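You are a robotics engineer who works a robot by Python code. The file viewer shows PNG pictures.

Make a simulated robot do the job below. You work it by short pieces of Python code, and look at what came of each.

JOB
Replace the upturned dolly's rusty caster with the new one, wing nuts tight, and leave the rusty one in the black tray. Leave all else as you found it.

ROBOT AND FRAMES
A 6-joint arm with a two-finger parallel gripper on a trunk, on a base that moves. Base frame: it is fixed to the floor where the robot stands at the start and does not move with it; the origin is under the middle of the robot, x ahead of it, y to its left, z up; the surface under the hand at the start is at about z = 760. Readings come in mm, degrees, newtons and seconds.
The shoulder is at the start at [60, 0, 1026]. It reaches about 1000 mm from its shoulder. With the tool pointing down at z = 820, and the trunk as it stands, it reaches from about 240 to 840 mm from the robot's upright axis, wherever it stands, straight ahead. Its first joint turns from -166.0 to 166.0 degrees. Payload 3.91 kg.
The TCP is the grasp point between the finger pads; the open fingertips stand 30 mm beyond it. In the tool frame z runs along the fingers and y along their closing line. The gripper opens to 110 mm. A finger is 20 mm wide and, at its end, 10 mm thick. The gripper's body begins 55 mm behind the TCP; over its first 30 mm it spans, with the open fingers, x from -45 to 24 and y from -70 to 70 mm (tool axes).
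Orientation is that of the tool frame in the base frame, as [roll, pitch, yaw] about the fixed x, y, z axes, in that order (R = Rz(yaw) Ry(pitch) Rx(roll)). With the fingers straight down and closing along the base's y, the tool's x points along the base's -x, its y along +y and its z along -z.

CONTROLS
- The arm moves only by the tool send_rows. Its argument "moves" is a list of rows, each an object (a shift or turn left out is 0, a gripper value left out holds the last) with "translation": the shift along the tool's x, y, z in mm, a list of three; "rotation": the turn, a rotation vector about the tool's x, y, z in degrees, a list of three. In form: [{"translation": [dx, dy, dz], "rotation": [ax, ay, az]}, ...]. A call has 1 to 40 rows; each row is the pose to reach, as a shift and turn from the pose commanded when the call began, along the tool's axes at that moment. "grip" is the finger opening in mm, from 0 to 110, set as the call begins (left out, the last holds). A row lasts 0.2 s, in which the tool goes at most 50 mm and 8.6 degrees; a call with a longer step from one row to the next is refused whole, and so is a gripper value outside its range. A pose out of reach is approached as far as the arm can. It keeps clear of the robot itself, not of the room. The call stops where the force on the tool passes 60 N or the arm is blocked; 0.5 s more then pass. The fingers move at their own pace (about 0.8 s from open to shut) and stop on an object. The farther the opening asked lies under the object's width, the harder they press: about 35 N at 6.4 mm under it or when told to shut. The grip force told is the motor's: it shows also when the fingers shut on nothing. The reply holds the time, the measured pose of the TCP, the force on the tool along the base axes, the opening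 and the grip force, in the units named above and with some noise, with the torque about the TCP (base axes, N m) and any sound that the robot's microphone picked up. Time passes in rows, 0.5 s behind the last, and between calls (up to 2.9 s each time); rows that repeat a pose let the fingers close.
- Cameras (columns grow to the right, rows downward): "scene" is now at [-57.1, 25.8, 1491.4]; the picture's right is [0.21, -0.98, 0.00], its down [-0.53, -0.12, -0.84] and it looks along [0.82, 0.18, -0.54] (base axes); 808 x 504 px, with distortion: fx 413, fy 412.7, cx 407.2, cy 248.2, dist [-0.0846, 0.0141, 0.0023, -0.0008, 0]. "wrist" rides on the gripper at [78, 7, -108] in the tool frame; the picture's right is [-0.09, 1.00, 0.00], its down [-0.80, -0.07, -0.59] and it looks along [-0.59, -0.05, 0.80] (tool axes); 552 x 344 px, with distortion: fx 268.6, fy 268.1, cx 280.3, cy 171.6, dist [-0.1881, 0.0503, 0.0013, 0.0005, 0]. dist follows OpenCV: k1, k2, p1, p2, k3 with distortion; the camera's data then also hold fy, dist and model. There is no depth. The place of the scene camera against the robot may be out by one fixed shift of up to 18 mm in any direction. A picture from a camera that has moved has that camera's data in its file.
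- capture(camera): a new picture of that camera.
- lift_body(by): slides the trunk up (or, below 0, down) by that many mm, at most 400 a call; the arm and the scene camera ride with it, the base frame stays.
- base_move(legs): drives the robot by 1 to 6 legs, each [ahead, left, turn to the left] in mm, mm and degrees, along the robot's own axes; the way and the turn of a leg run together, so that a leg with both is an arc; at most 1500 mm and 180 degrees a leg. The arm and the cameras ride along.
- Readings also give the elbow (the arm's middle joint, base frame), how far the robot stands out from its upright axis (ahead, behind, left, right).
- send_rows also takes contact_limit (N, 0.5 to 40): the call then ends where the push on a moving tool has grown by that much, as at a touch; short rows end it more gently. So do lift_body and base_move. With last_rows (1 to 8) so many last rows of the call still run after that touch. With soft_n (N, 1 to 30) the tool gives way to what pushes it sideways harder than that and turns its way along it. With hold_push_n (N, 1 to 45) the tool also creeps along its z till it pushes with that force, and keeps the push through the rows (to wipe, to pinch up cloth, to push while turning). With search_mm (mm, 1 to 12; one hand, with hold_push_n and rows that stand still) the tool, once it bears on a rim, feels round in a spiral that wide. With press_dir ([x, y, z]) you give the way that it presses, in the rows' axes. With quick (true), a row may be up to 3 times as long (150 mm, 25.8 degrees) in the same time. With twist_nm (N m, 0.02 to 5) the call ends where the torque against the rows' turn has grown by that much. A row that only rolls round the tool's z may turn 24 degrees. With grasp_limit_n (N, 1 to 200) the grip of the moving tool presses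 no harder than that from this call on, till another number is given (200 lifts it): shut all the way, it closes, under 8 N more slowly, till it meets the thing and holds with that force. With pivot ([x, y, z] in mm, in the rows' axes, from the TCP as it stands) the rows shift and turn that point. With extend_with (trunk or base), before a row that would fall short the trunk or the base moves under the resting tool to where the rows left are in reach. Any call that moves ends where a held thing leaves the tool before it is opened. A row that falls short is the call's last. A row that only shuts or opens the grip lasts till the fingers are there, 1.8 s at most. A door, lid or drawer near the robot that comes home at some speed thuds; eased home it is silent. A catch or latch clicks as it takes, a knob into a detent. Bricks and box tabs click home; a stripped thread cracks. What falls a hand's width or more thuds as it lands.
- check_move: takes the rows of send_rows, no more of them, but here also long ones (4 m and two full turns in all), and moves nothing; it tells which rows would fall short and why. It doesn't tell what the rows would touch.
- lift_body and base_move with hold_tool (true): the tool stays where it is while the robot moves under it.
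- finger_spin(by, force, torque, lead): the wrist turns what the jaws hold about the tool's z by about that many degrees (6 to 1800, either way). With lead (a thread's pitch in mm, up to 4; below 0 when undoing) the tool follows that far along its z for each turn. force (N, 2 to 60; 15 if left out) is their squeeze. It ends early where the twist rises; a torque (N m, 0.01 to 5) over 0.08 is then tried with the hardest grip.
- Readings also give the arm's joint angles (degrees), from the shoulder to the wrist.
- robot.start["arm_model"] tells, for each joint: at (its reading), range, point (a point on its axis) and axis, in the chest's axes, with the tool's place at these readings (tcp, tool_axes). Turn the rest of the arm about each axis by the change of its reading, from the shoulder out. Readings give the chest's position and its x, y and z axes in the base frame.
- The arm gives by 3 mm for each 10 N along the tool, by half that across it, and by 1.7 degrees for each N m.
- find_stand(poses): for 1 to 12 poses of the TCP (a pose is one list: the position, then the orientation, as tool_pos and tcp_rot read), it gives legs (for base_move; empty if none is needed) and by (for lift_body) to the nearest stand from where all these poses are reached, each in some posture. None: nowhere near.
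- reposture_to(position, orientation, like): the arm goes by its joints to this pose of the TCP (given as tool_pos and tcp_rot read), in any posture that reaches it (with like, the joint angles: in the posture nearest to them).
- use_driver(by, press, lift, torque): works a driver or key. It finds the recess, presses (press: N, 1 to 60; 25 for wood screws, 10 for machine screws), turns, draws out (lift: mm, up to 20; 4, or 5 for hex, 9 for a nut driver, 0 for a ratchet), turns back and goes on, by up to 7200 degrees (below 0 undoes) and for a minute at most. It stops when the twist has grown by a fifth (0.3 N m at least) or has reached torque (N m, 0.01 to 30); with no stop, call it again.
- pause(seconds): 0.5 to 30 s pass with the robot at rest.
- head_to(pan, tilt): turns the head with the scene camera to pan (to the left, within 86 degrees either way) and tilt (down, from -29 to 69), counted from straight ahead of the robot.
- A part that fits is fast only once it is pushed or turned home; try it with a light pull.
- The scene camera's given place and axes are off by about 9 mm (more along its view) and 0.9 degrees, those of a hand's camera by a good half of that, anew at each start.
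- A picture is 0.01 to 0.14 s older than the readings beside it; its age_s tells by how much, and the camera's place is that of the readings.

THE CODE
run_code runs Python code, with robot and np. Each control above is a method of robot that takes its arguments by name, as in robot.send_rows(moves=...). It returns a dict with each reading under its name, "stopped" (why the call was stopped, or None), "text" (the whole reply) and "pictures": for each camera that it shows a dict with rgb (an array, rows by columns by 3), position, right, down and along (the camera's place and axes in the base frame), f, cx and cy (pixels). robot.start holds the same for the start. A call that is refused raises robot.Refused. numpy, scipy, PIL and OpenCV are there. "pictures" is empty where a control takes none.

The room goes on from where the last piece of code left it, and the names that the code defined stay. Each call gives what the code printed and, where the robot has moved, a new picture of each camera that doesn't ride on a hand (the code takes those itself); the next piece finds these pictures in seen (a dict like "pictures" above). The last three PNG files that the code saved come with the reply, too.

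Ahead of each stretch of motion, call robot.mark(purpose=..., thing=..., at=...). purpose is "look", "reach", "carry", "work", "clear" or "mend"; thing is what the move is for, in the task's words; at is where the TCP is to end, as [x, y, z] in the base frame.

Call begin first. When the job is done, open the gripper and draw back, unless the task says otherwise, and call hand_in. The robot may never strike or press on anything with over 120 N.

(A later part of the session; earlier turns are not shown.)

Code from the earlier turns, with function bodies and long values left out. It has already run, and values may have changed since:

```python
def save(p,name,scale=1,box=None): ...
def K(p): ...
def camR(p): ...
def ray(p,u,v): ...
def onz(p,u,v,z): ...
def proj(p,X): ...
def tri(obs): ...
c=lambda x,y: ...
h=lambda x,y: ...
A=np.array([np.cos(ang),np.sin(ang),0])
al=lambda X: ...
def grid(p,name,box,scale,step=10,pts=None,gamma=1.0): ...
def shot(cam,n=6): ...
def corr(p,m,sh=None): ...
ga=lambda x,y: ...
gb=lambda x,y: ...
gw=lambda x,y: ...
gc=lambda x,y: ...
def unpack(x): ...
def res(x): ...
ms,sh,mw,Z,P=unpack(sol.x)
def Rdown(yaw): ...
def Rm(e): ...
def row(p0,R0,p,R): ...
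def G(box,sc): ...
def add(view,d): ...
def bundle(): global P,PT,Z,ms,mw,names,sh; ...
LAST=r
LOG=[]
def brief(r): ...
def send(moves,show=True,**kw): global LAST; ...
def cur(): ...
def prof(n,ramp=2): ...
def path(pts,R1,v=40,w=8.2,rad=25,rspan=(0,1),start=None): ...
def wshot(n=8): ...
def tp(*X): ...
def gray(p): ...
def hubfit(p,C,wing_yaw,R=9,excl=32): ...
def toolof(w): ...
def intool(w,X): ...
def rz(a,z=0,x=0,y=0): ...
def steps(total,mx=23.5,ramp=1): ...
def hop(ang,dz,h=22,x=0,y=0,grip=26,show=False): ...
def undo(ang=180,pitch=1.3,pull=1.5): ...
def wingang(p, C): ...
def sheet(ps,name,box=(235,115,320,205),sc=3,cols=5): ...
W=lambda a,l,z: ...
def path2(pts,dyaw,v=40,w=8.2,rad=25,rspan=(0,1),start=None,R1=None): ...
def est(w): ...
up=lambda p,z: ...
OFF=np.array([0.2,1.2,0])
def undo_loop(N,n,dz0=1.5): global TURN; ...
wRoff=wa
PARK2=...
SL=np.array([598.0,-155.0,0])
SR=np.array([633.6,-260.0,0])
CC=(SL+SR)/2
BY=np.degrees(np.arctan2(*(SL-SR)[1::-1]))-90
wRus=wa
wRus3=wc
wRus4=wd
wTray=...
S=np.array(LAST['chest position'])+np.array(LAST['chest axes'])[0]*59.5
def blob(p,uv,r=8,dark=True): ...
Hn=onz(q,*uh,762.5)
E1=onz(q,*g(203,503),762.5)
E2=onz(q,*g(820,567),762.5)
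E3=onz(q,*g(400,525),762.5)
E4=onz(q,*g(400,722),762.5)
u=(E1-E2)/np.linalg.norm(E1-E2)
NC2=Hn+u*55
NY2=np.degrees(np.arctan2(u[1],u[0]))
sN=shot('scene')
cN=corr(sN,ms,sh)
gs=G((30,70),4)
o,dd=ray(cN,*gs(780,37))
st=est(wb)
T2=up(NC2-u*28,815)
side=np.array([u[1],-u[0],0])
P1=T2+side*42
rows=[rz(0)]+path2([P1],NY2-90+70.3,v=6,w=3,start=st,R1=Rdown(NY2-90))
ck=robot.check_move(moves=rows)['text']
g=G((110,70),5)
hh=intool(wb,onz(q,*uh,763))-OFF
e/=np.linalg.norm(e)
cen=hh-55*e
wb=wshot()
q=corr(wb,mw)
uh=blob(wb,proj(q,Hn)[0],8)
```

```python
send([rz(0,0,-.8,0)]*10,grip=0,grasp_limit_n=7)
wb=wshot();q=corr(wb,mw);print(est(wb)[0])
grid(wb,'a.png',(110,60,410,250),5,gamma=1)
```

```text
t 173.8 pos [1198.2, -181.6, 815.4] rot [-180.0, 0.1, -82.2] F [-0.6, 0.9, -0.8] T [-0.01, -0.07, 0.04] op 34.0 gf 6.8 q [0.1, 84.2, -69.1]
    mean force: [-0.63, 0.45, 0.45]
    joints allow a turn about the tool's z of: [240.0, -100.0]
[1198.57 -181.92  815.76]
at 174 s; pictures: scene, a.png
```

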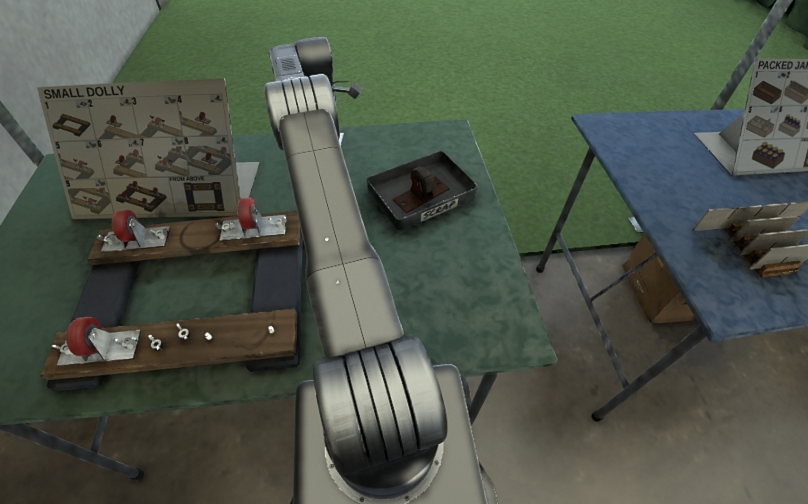

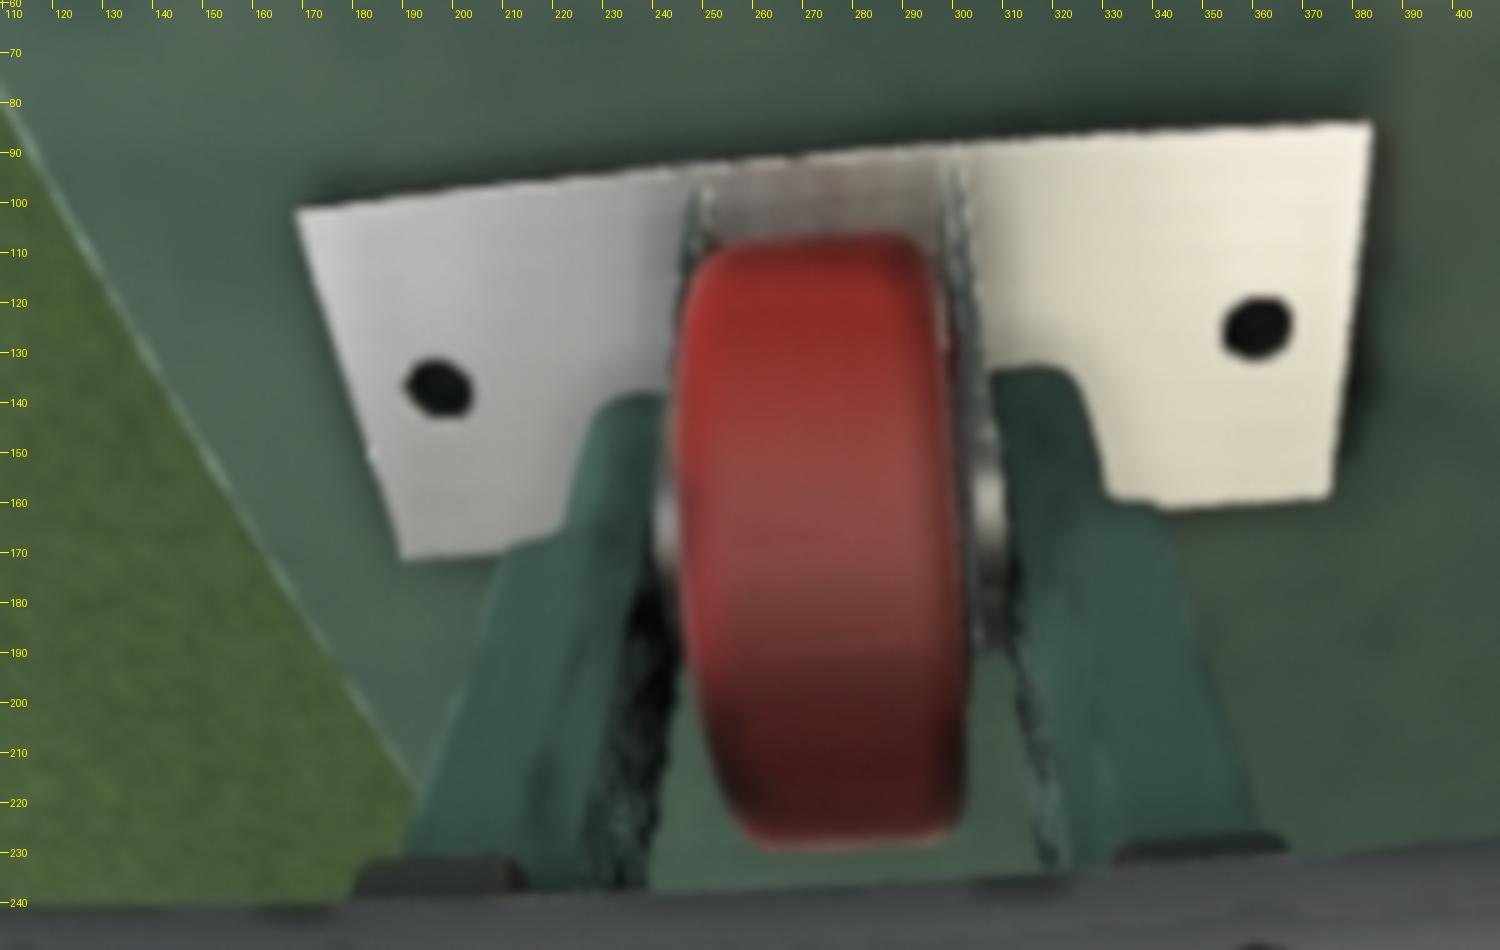

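```python
HP=[blob(wb,(197,137),10),blob(wb,(361,125),10)];print(HP,[blob(wTray,x,9,dark=False) for x in((196.5,136.5),(362,124.5))])
st=est(wb);y0=np.degrees(np.arctan2(st[1][1,0],st[1][0,0]))
prof.__defaults__=(5,)
rows=[rz(0)]*2+path2([W(1078,-534,865),W(1000,-570,932),W(690,-560,935),up(CC,932),up(CC,884)],BY-y0,v=42,rad=45,rspan=(.2,.85),start=st)
prof.__defaults__=(2,)
ck=robot.check_move(moves=rows)['text'];print(len(rows),ck)
if ck.startswith('every'):
    robot.mark(purpose='carry',thing='new caster',at=[float(CC[0]),float(CC[1]),858])
    send(rows,grip=0,grasp_limit_n=200)
    wb=wshot();q=corr(wb,mw);print(est(wb)[0])
    grid(wb,'a.png',(110,40,430,230),5,gamma=.9,pts=proj(q,[up(SL,816.5),up(SR,816.5)]))
    grid(wRus4,'b.png',(110,40,430,230),5,gamma=.8,pts=proj(corr(wRus4,mw),[up(SL,816.5),up(SR,816.5)]));print(est(wRus4)[0])
```

```text
[array([197.53, 137.37]), array([361.  , 125.27])] [array([197.05, 135.94]), array([361.23, 123.68])]
26 every row is in reach
t 179.9 pos [613.9, -205.0, 885.9] rot [-179.9, 0.0, 18.5] F [-0.4, 0.4, -2.9] T [0.0, 0.03, -0.01] op 33.9 gf 34.2 q [-0.1, 31.3, -120.8]
    joints allow a turn about the tool's z of: [290.0, -50.0]
[ 614.08 -204.85  886.09]
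[ 615.47 -206.98  887.53]
at 180 s; pictures: scene, a.png, b.png
```

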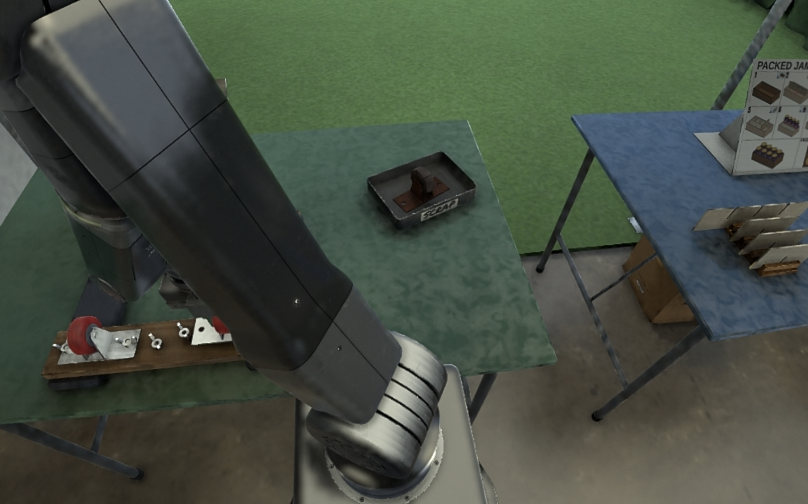

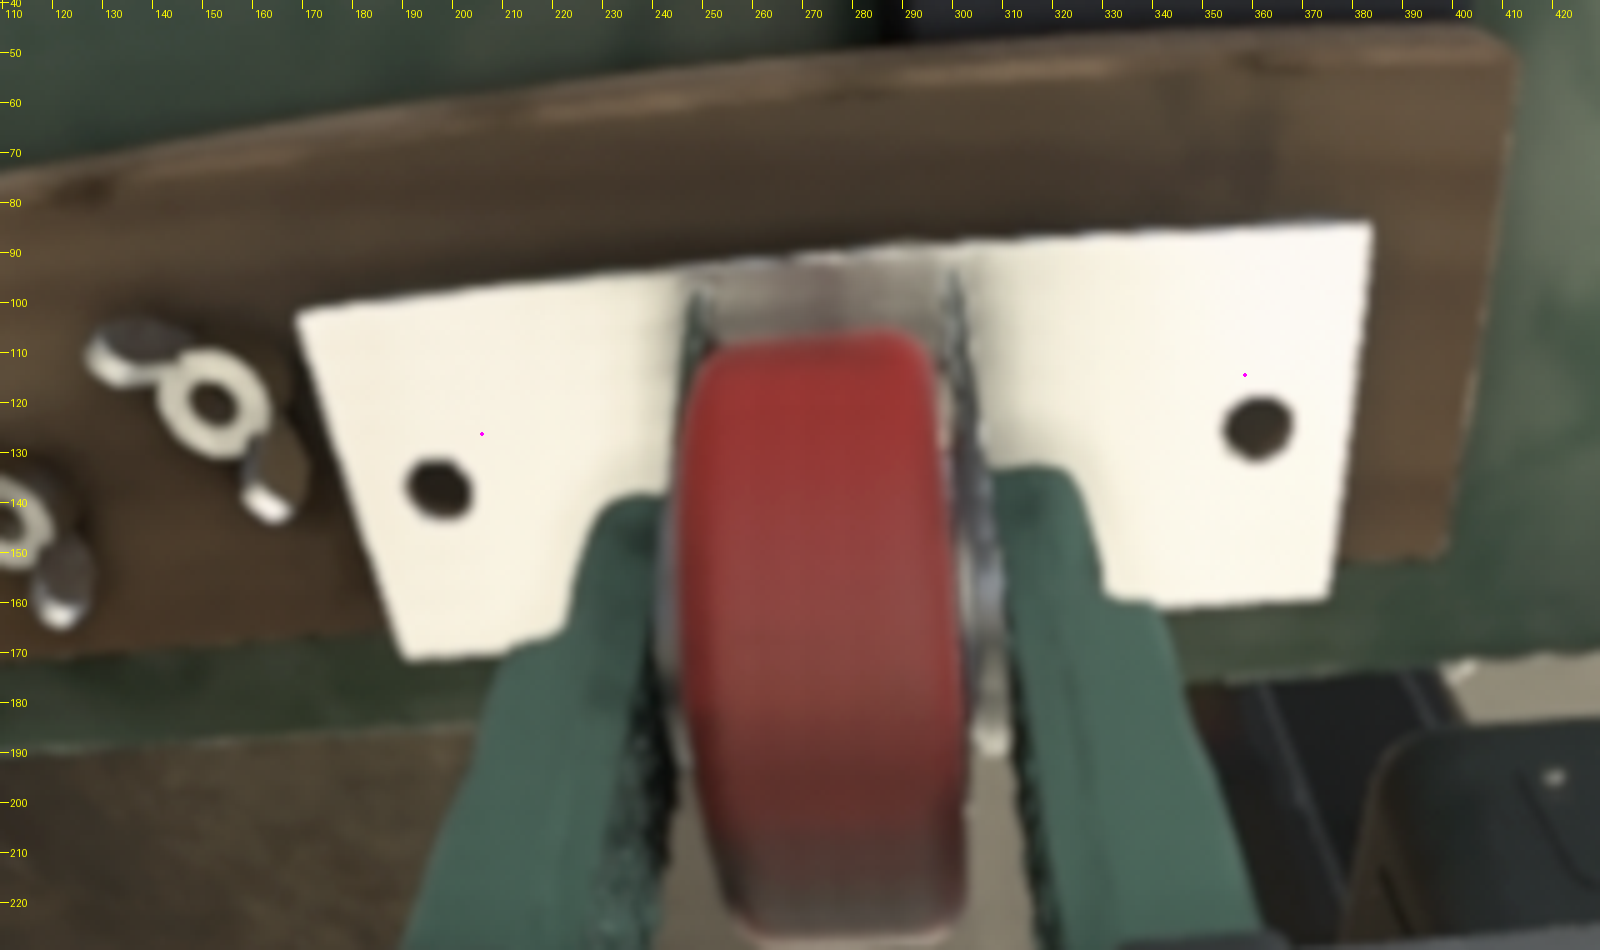

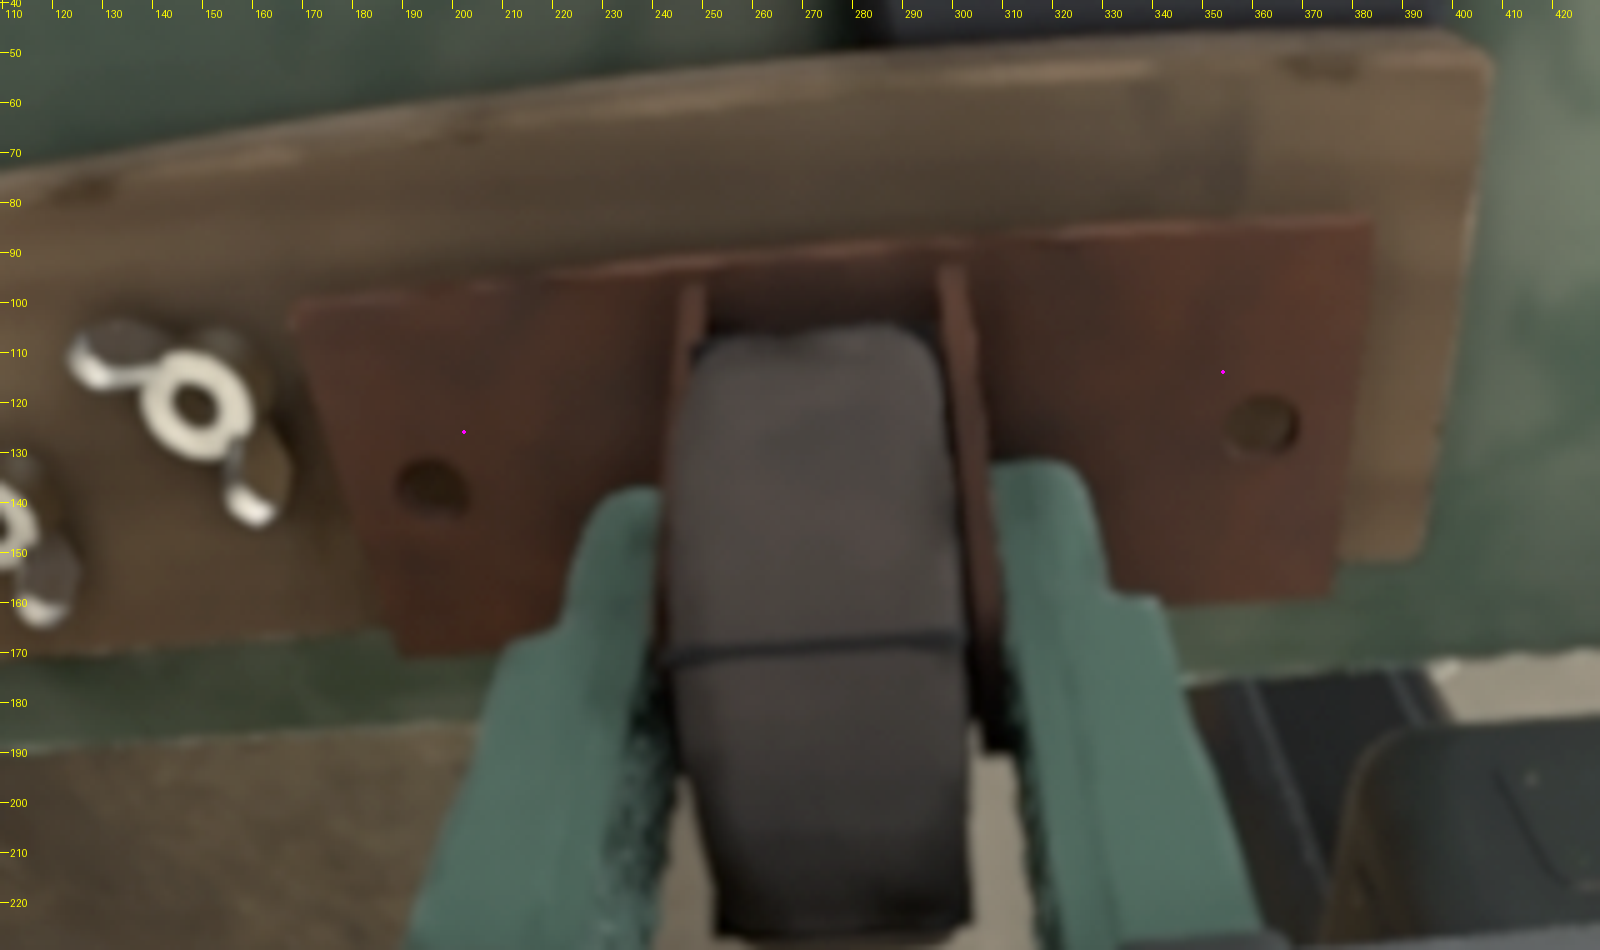

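```python
st=est(wb)
send(path2([[615.5,-207.3,874.5]],.2,v=6,start=st,R1=Rdown(18.7)))
wb=wshot();q=corr(wb,mw);print(est(wb)[0])
grid(wb,'a.png',(110,70,430,190),5,gamma=.9,pts=proj(q,[up(SL,816.5),up(SR,816.5)]))
def blobnut(w,X):
    return hubfit(w,X,53)
N2=up(PARK2[0],814.3)
for w in(wRus,wRus4,wb):
    f=blobnut(w,N2);print(f[0],f[1],f[3])
for w,z,uv in((wRus,816.5,[(214,111.3),(349.8,100.8)]),(wRus3,816.5,[(150+(917-780)/3-.5,70+222/3-.5),(150+(1433-780)/3-.5,70+186/3-.5)])):
    print('studs',[onz(corr(w,mw),*x,z) for x in uv])
zt=toolof(wb)[0][2]-52.6
print('holes',[onz(q,*x,zt) for x in HP])
```

```text
t 180.8 pos [615.9, -208.5, 873.6] rot [-179.9, 0.0, 18.5] F [-0.2, -0.3, -2.2] T [-0.02, -0.03, 0.0] op 33.9 gf 33.7 q [-0.1, 28.6, -121.2]
    joints allow a turn about the tool's z of: [290.0, -50.0]
[ 615.76 -207.64  873.64]
[ 592.56 -112.52  814.3 ] 8.505257886864243 0.06982271034692614
[ 592.3  -112.81  814.3 ] 8.479080222710447 0.055579578497807106
[ 592.44 -112.16  814.3 ] 8.516326589188642 0.07148767271365025
studs [array([ 598.22, -156.25,  816.5 ]), array([ 633.66, -260.86,  816.5 ])]
studs [array([ 599.28, -156.88,  816.5 ]), array([ 634.05, -260.74,  816.5 ])]
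holes [array([ 599.3 , -155.4 ,  821.07]), array([ 634.25, -259.69,  821.07])]
at 181 s; pictures: scene, a.png
```

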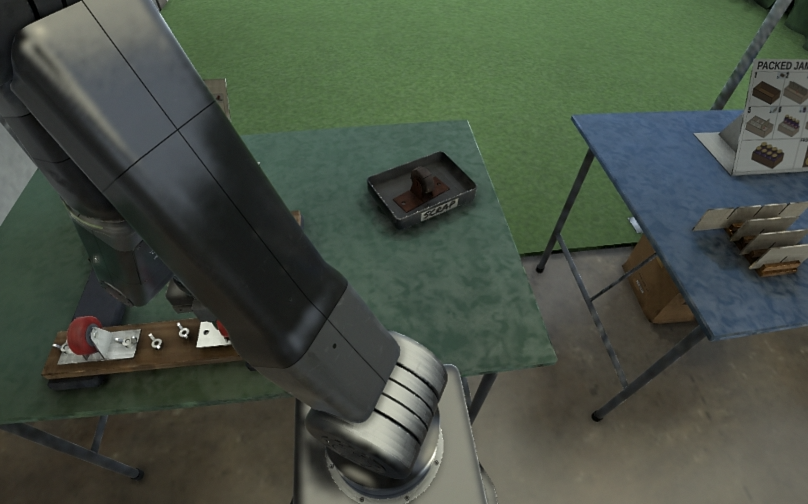

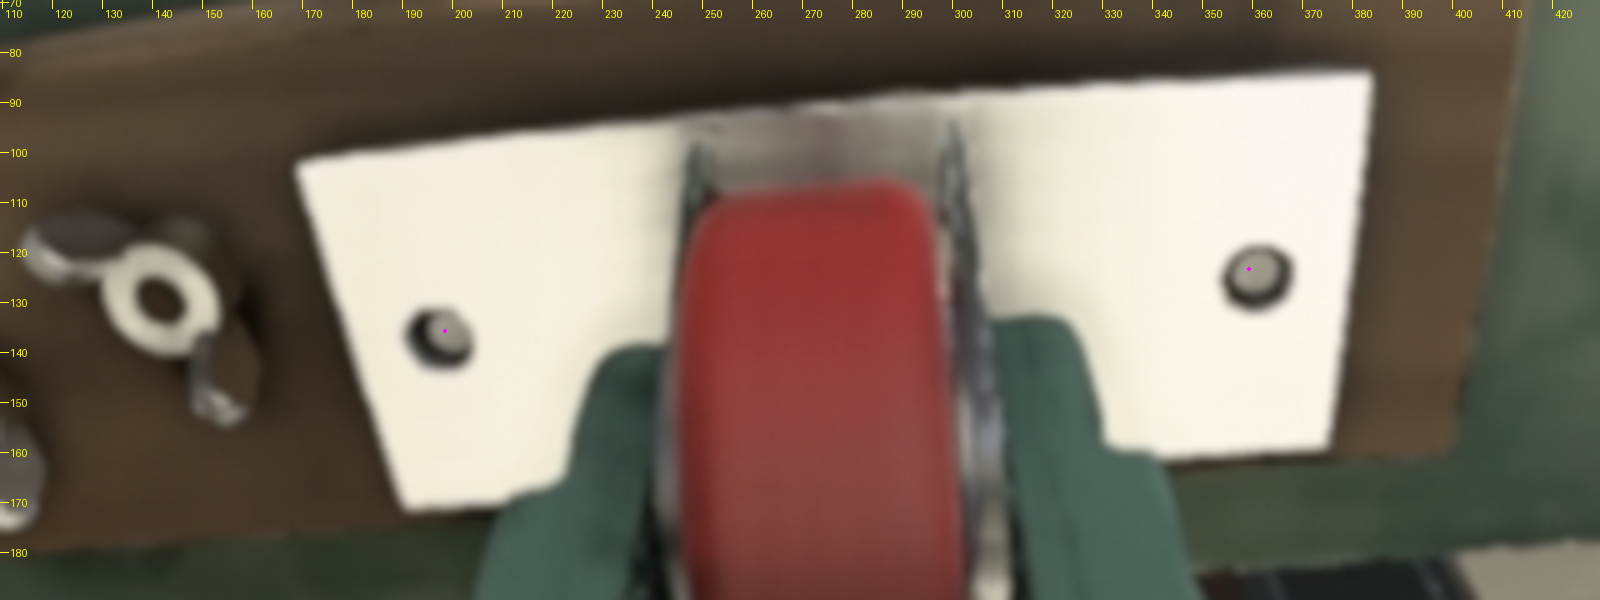

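```python
send([rz(0,z,-.6,.4) for z in(1.5,3.5,5.5,8,10.5,12.5,14,15.5,16.5,17.5,18.5)],contact_limit=9)
wb=wshot();print(est(wb)[0])
grid(wb,'a.png',(110,70,430,190),5,gamma=1.2)
```

```text
t 183.2 pos [616.1, -208.9, 860.4] rot [-179.9, 0.0, 18.5] F [-1.0, -0.3, 0.0] T [0.09, 0.15, 0.02] op 33.9 gf 34.5 q [-0.1, 26.1, -121.1]
    joints allow a turn about the tool's z of: [290.0, -50.0]
    stopped in row 9: the force on the tool changed by as much as was asked; the commanded pose now lies on the row's line, as far along as the tool got
[ 615.61 -208.79  860.76]
at 183 s; pictures: scene, a.png
```

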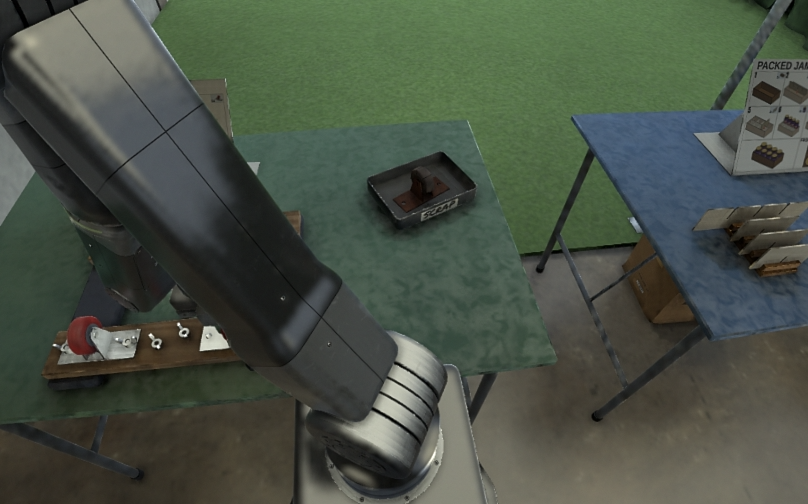

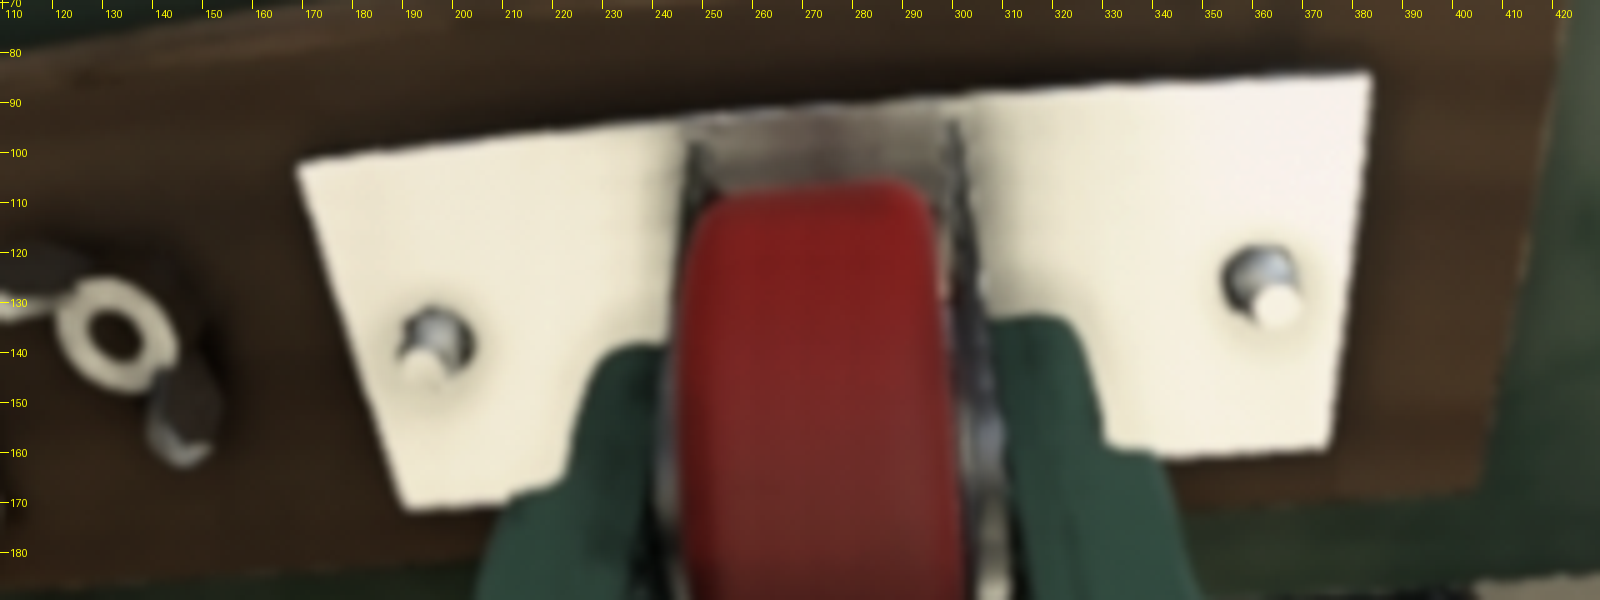

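```python
robot.mark(purpose='clear',thing='new caster',at=[616,-208,925])
send([rz(0,2),rz(0,2),rz(0,2),rz(0,2),rz(0,-10),rz(0,-32),rz(0,-55)],grip=56)
wa=wshot();q=corr(wa,mw)
ux=np.array([np.cos(np.radians(BY)),np.sin(np.radians(BY)),0]);uy=np.array([-ux[1],ux[0],0])
PC=[up(CC+[.3,-1,0],806.3)+ux*a+uy*b for a in(-27,27) for b in(-67,67)]
grid(wa,'a.png',(130,40,430,170),5,gamma=1.1,pts=proj(q,PC));grid(wRus,'b.png',(130,40,430,170),5,gamma=.7,pts=proj(corr(wRus,mw),PC))
st=est(wa);P2=np.array([592.6,-112.0,0])
robot.mark(purpose='reach',thing='right wing nut',at=[592.6,-112.0,835.5])
send(path2([up(st[0],938),up(P2,938),up(P2,862)],53-18.5,v=28,rad=22,rspan=(.1,.8),start=st),grip=28)
wb=wshot();f=hubfit(wb,up(P2,814),53);d=intool(wb,f[0])-OFF;wg=wingang(wb,f[0]);print(f,d,wg)
grid(wb,'c.png',(170,60,380,220),5,gamma=.9,pts=[f[2]])
```

```text
t 185.0 pos [615.8, -210.0, 915.1] rot [-179.9, 0.1, 18.5] F [0.2, 0.5, -0.8] T [-0.03, -0.01, -0.02] op 55.9 gf 0.1 q [0.0, 37.1, -121.4]
    joints allow a turn about the tool's z of: [290.0, -50.0]
t 187.1 pos [591.8, -109.0, 861.6] rot [179.9, 0.2, 53.1] F [-0.8, 0.4, 0.1] T [0.01, 0.04, -0.01] op 27.6 gf 0.0 q [0.0, 35.2, -149.6]
    joints allow a turn about the tool's z of: [320.0, -20.0]
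(array([ 592.39, -112.59,  814.  ]), np.float64(8.463931033162767), array([280.77, 136.85]), 0.034503048731236746) [-1.67  1.56 47.83] -0.08471069736946638
at 187 s; pictures: scene, a.png, b.png, c.png
```

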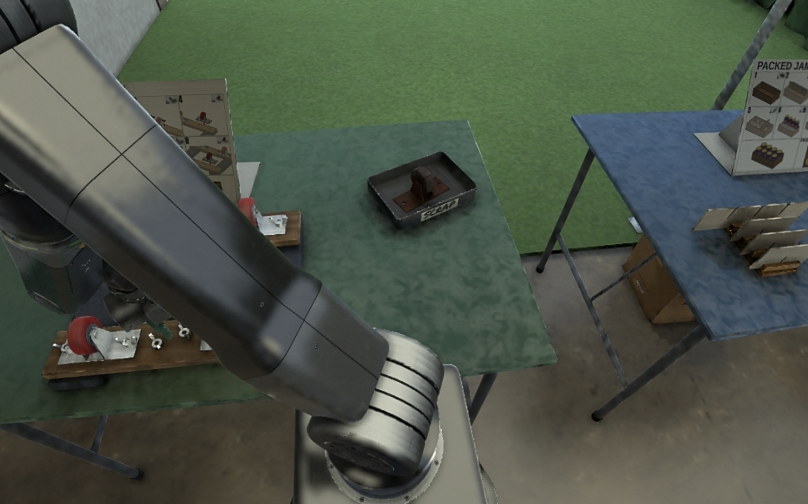

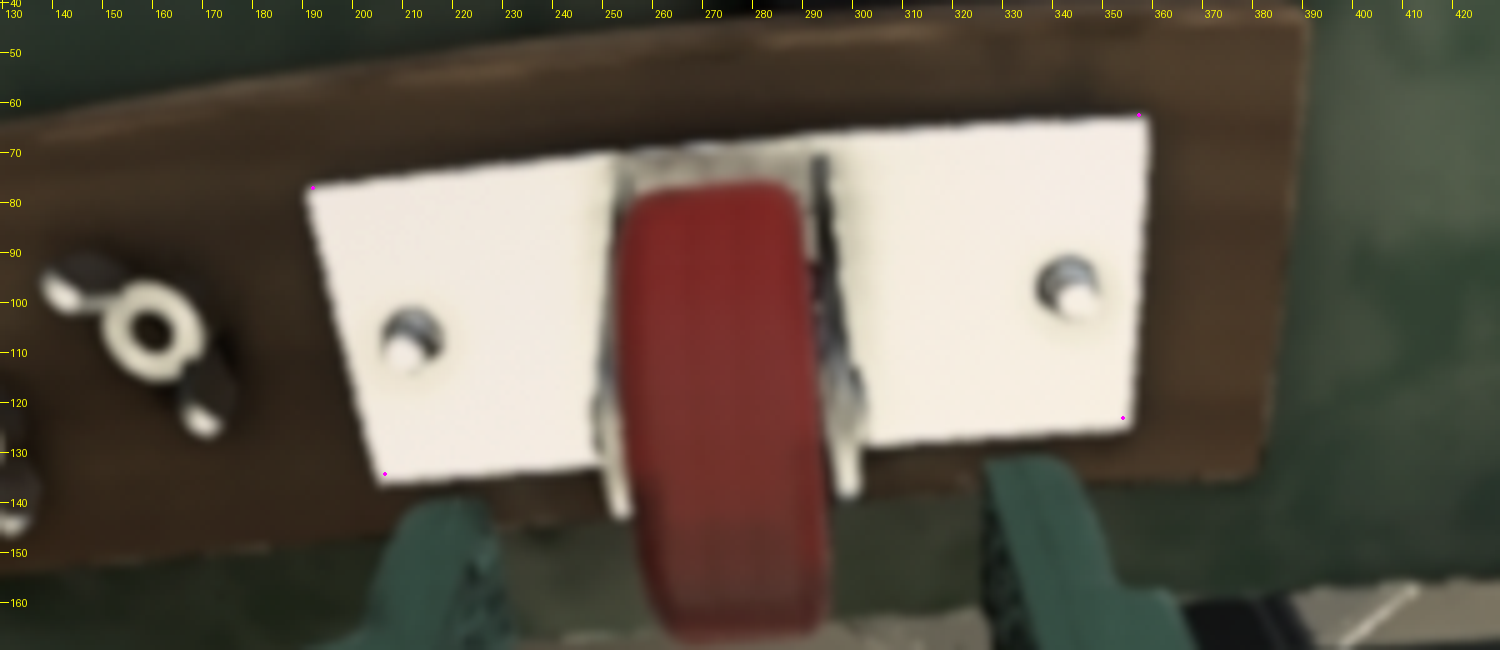

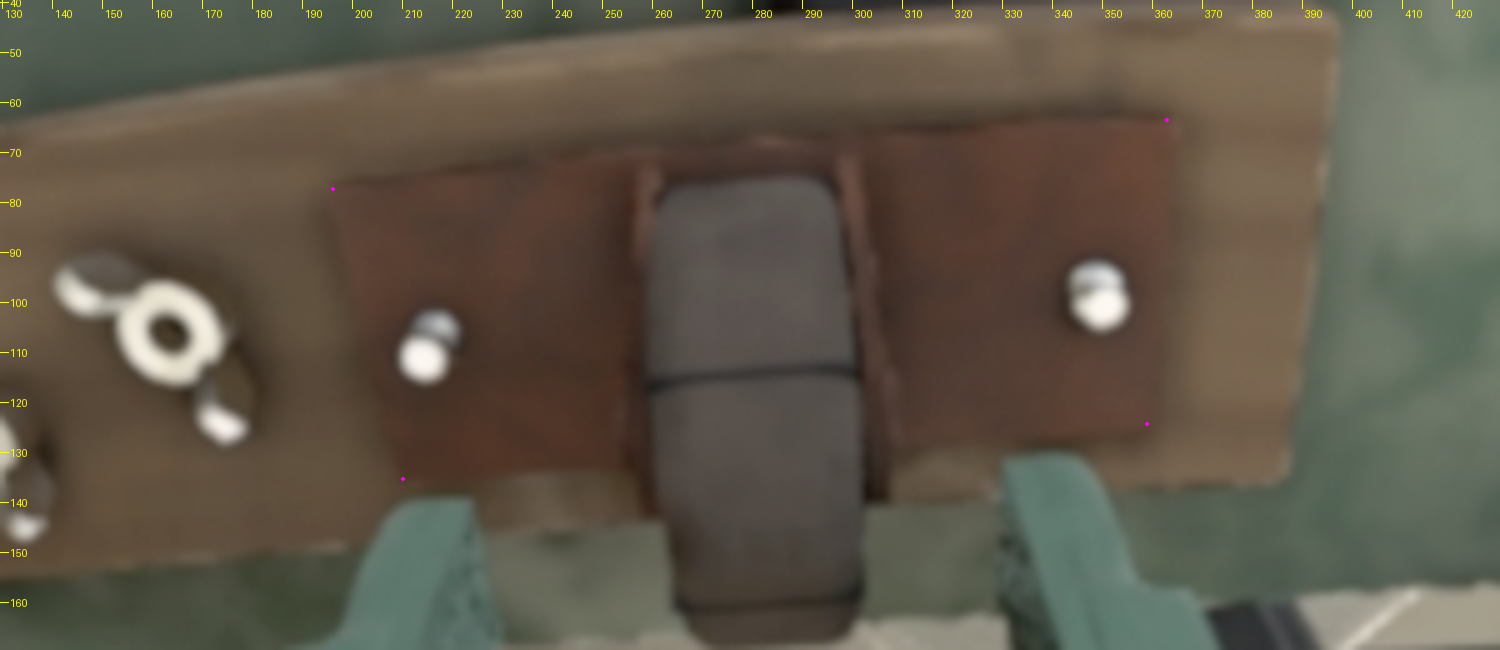

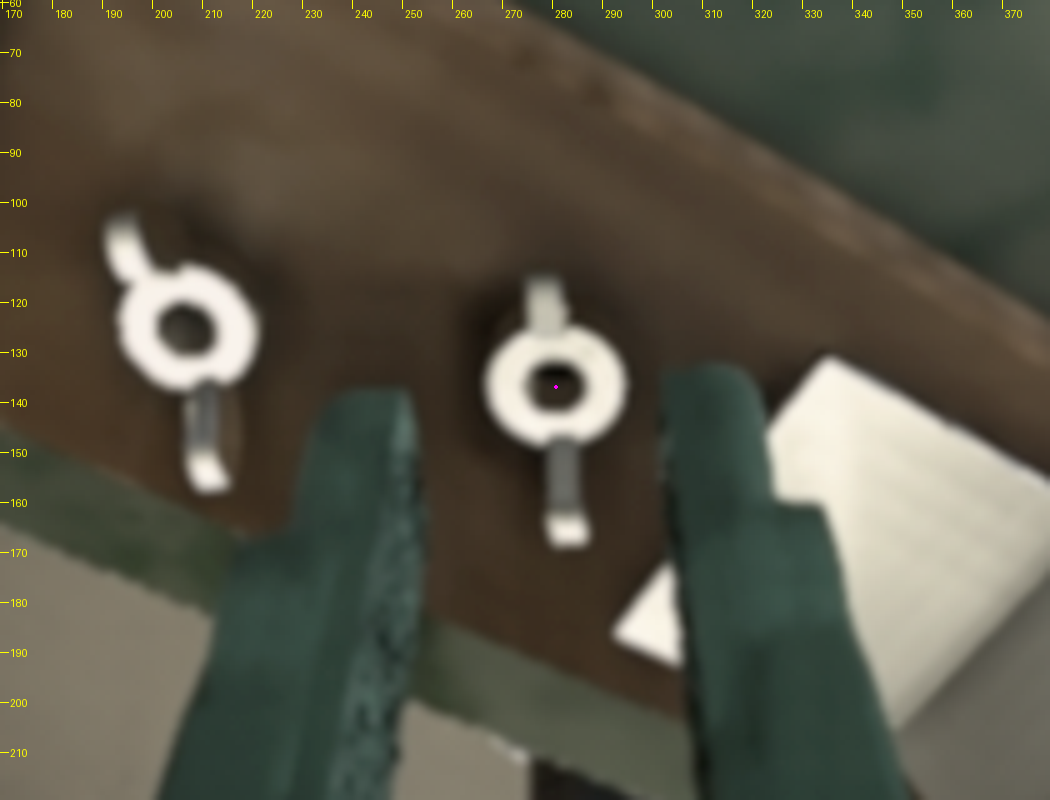

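```python
send([{'translation':[float(d[0]*min(1,2*k)),float(d[1]*min(1,2*k)),float((d[2]-21.8)*k)]} for k in (.18,.36,.54,.72,.88,1)],contact_limit=4)
wb=wshot();f=hubfit(wb,up(P2,814),53);d=intool(wb,f[0])-OFF;print(f,d)
pics=[wb]
if not LAST['stopped'] and np.hypot(*d[:2])<2.5:
    send([rz(0,0,d[0]*.8,d[1]*.8)]*4,grip=0)
    wc=wshot();pics.append(wc);f=hubfit(wc,up(P2,814),53);print(f,intool(wc,f[0])-OFF,est(wc)[0]);GN=est(wc)
sheet(pics,'a.png',sc=6)
```

```text
t 188.8 pos [590.9, -113.7, 834.7] rot [179.9, 0.2, 53.0] F [-0.3, -0.1, 0.3] T [-0.04, 0.02, 0.0] op 27.6 gf 0.0 q [0.0, 30.9, -149.6]
    joints allow a turn about the tool's z of: [320.0, -20.0]
(array([ 593.85, -114.13,  814.  ]), np.float64(8.539380113367), array([278.17, 156.29]), 0.04574925080623807) [ 0.12  0.35 21.84]
t 190.2 pos [591.0, -113.8, 835.1] rot [179.9, 0.2, 53.0] F [-0.6, 0.0, 0.5] T [-0.01, 0.03, -0.01] op 14.6 gf 35.0 q [0.0, 31.0, -149.6]
    mean force: [-0.1, -0.36, -0.21]
    joints allow a turn about the tool's z of: [320.0, -20.0]
(array([ 593.38, -114.37,  814.  ]), np.float64(7.907498128683511), array([277.66, 156.64]), 0.5104929255381072) [-0.38  0.01 22.3 ] [ 591.77 -113.59  835.7 ]
at 190 s; pictures: scene, a.png
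```

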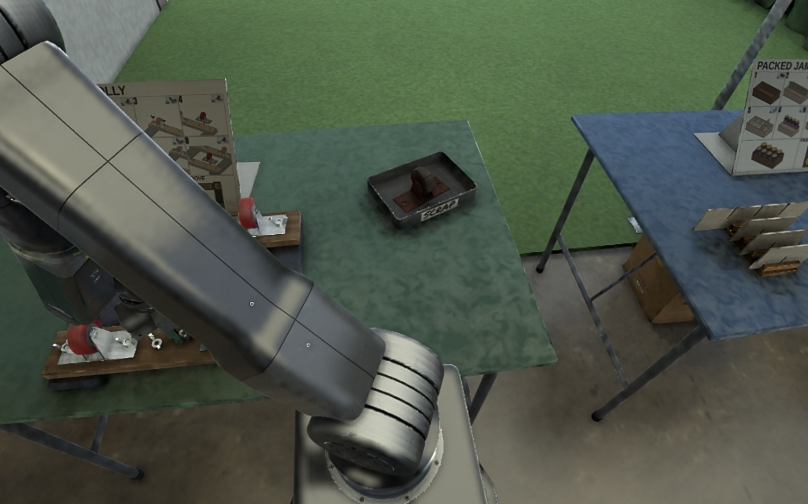

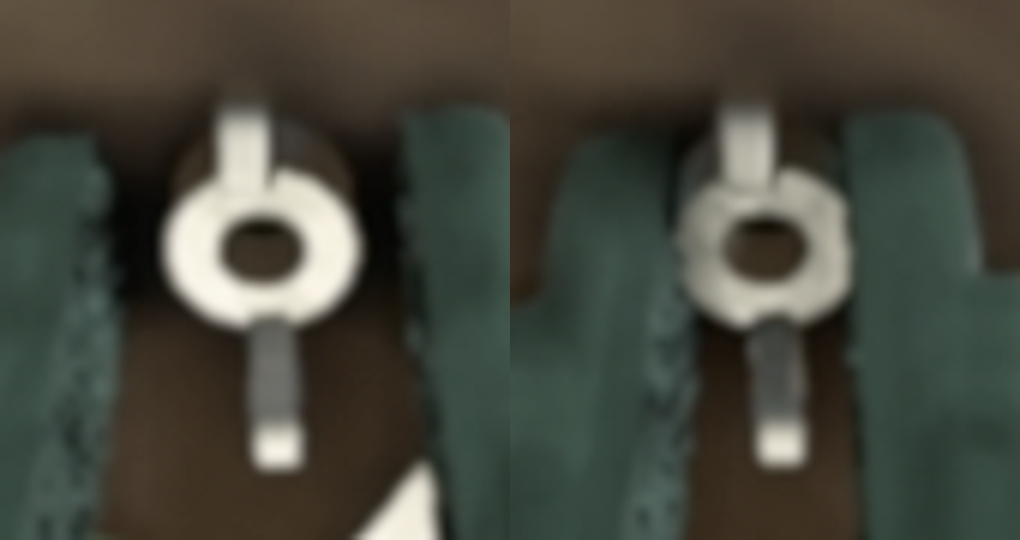

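```python
robot.mark(purpose='carry',thing='right wing nut',at=[633.5,-260,845])
st=GN
send(path2([up(st[0],940),up(SR,940),up(SR,866.5)],-5,v=30,start=st,R1=Rdown(48)))
wb=wshot();print(est(wb)[0],est(wRoff)[0])
grid(wb,'a.png',(240,85,330,200),9,gamma=1.1,pts=proj(corr(wb,mw),[up(SR,816.5),up(SR,806.3)]))
grid(wRoff,'b.png',(240,85,330,200),9,gamma=.8,pts=proj(corr(wRoff,mw),[up(SR,816.5),up(SR,806.3)]))
```

```text
t 193.3 pos [634.7, -257.5, 864.2] rot [180.0, 0.0, 48.2] F [0.7, 0.0, 0.2] T [-0.03, 0.0, -0.01] op 14.6 gf 35.0 q [0.1, 23.7, -157.3]
    joints allow a turn about the tool's z of: [330.0, -10.0]
[ 634.51 -258.06  864.87] [ 633.33 -259.91  866.53]
at 193 s; pictures: scene, a.png, b.png
```

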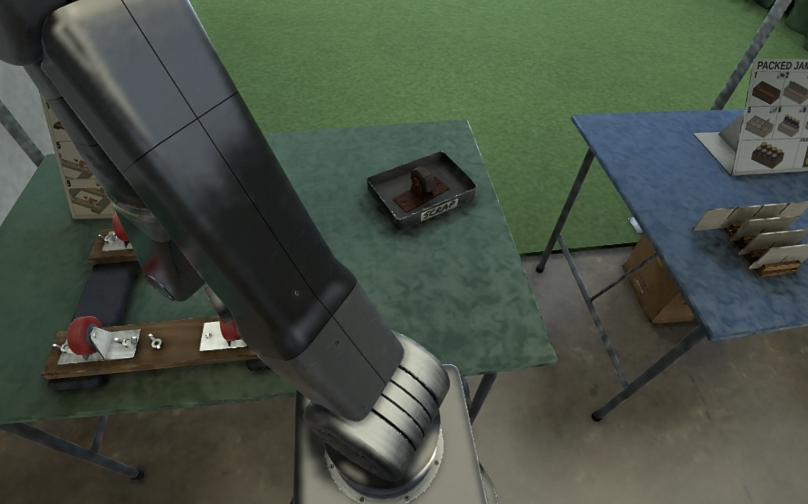

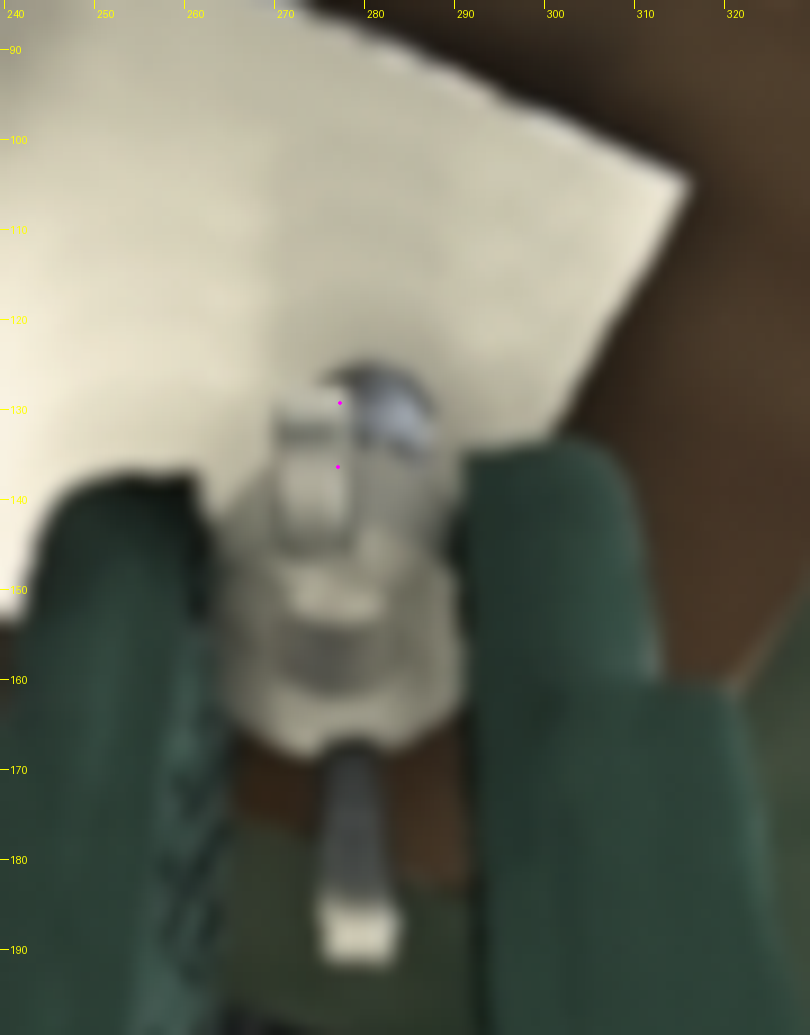

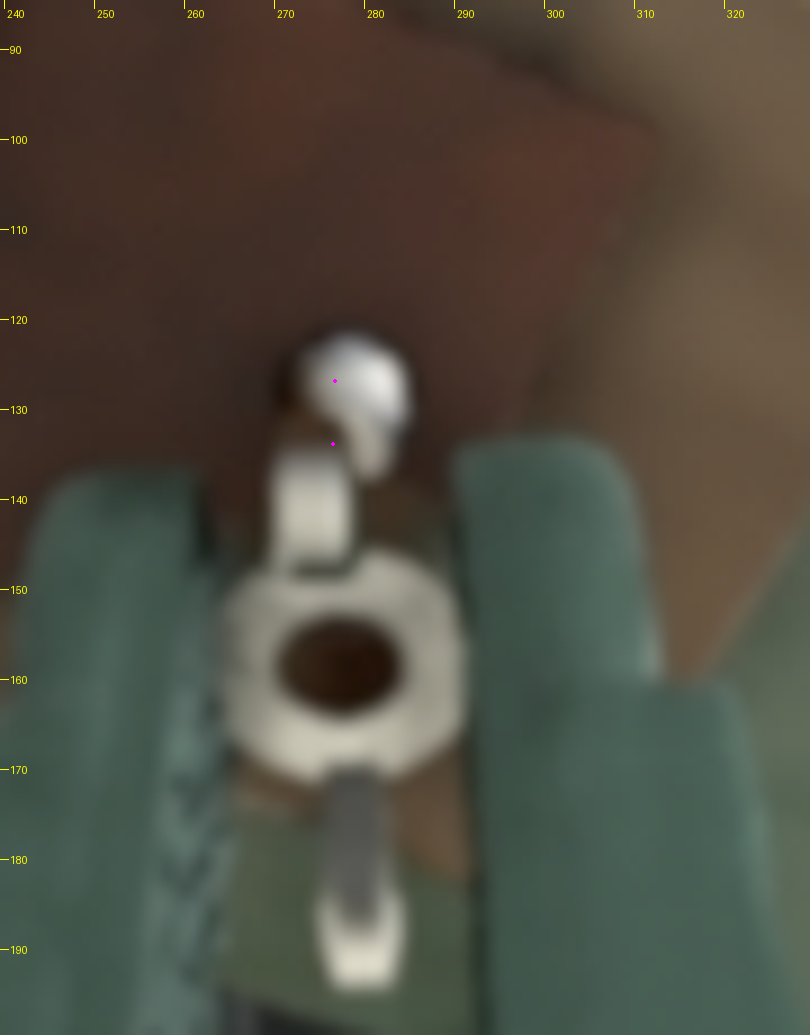

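```python
q=corr(wb,mw);g=G((240,85),9)
SB=onz(q,282.2,130.3,806.3);CO=onz(q,*g(694,181),806.3);d=intool(wb,SB)-OFF
print(SB,d,intool(wRoff,onz(corr(wRoff,mw),279,127,806.3))-OFF)
send([rz(0,z,d[0]*k,d[1]*k) for z,k in((3,.5),(7,1),(11,1),(13,1))],contact_limit=4)
wc=wshot();q=corr(wc,mw);print(est(wc)[0])
grid(wc,'a.png',(240,85,340,200),9,gamma=1.1,pts=proj(q,[SB,CO]))
```

```text
[ 635.37 -262.98  806.3 ] [-2.83  2.41 59.24] [-0.4   0.41 59.77]
t 194.3 pos [635.1, -262.3, 852.8] rot [180.0, 0.0, 48.2] F [0.8, 0.0, -0.1] T [-0.02, -0.01, 0.03] op 14.6 gf 34.9 q [0.2, 20.6, -157.7]
    joints allow a turn about the tool's z of: [330.0, -10.0]
[ 635.35 -262.69  853.2 ]
at 194 s; pictures: scene, a.png
```

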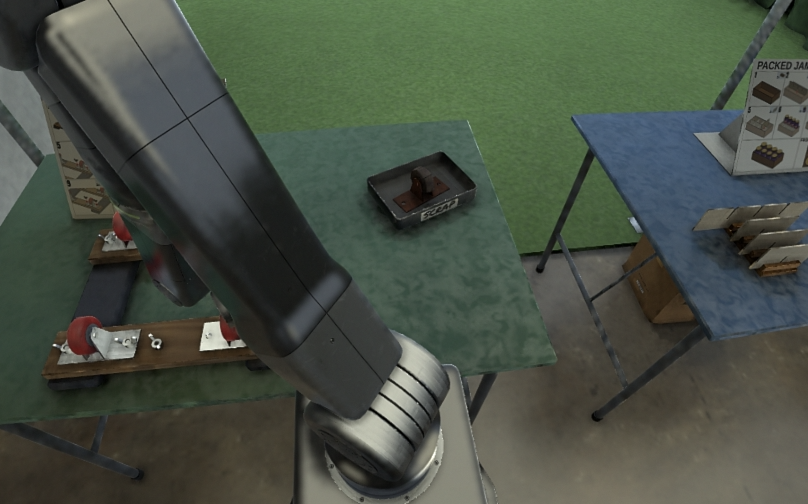

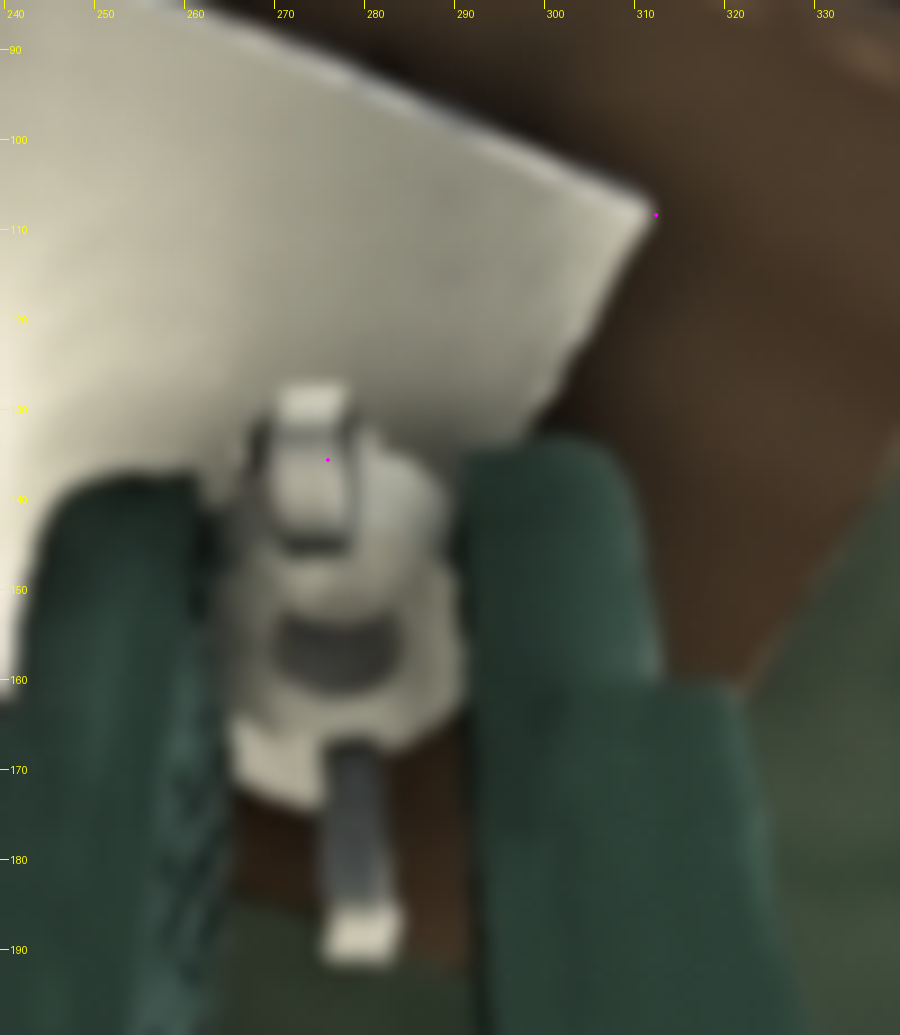

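```python
CO2=onz(q,*g(657,210),806.3);d=intool(wc,SB+CO2-CO)-OFF;print(d)
send([rz(0,z,d[0],d[1]) for z in(1,2.5,4,5,6,7,8,9,10,11,12)],contact_limit=5)
wc=wshot();q=corr(wc,mw);print(est(wc)[0])
grid(wc,'a.png',(240,85,340,200),9,gamma=1.1,pts=proj(q,[SB,CO]))
```

```text
[ 0.12 -1.35 47.29]
t 196.4 pos [631.8, -261.3, 845.3] rot [180.0, 0.1, 48.2] F [-1.3, 0.2, -0.5] T [-0.01, 0.01, -0.04] op 14.6 gf 35.0 q [0.2, 18.8, -157.4]
    joints allow a turn about the tool's z of: [330.0, -10.0]
    stopped in row 8: the force on the tool changed by as much as was asked; the commanded pose now lies on the row's line, as far along as the tool got
[ 632.34 -261.45  844.91]
at 196 s; pictures: scene, a.png
```

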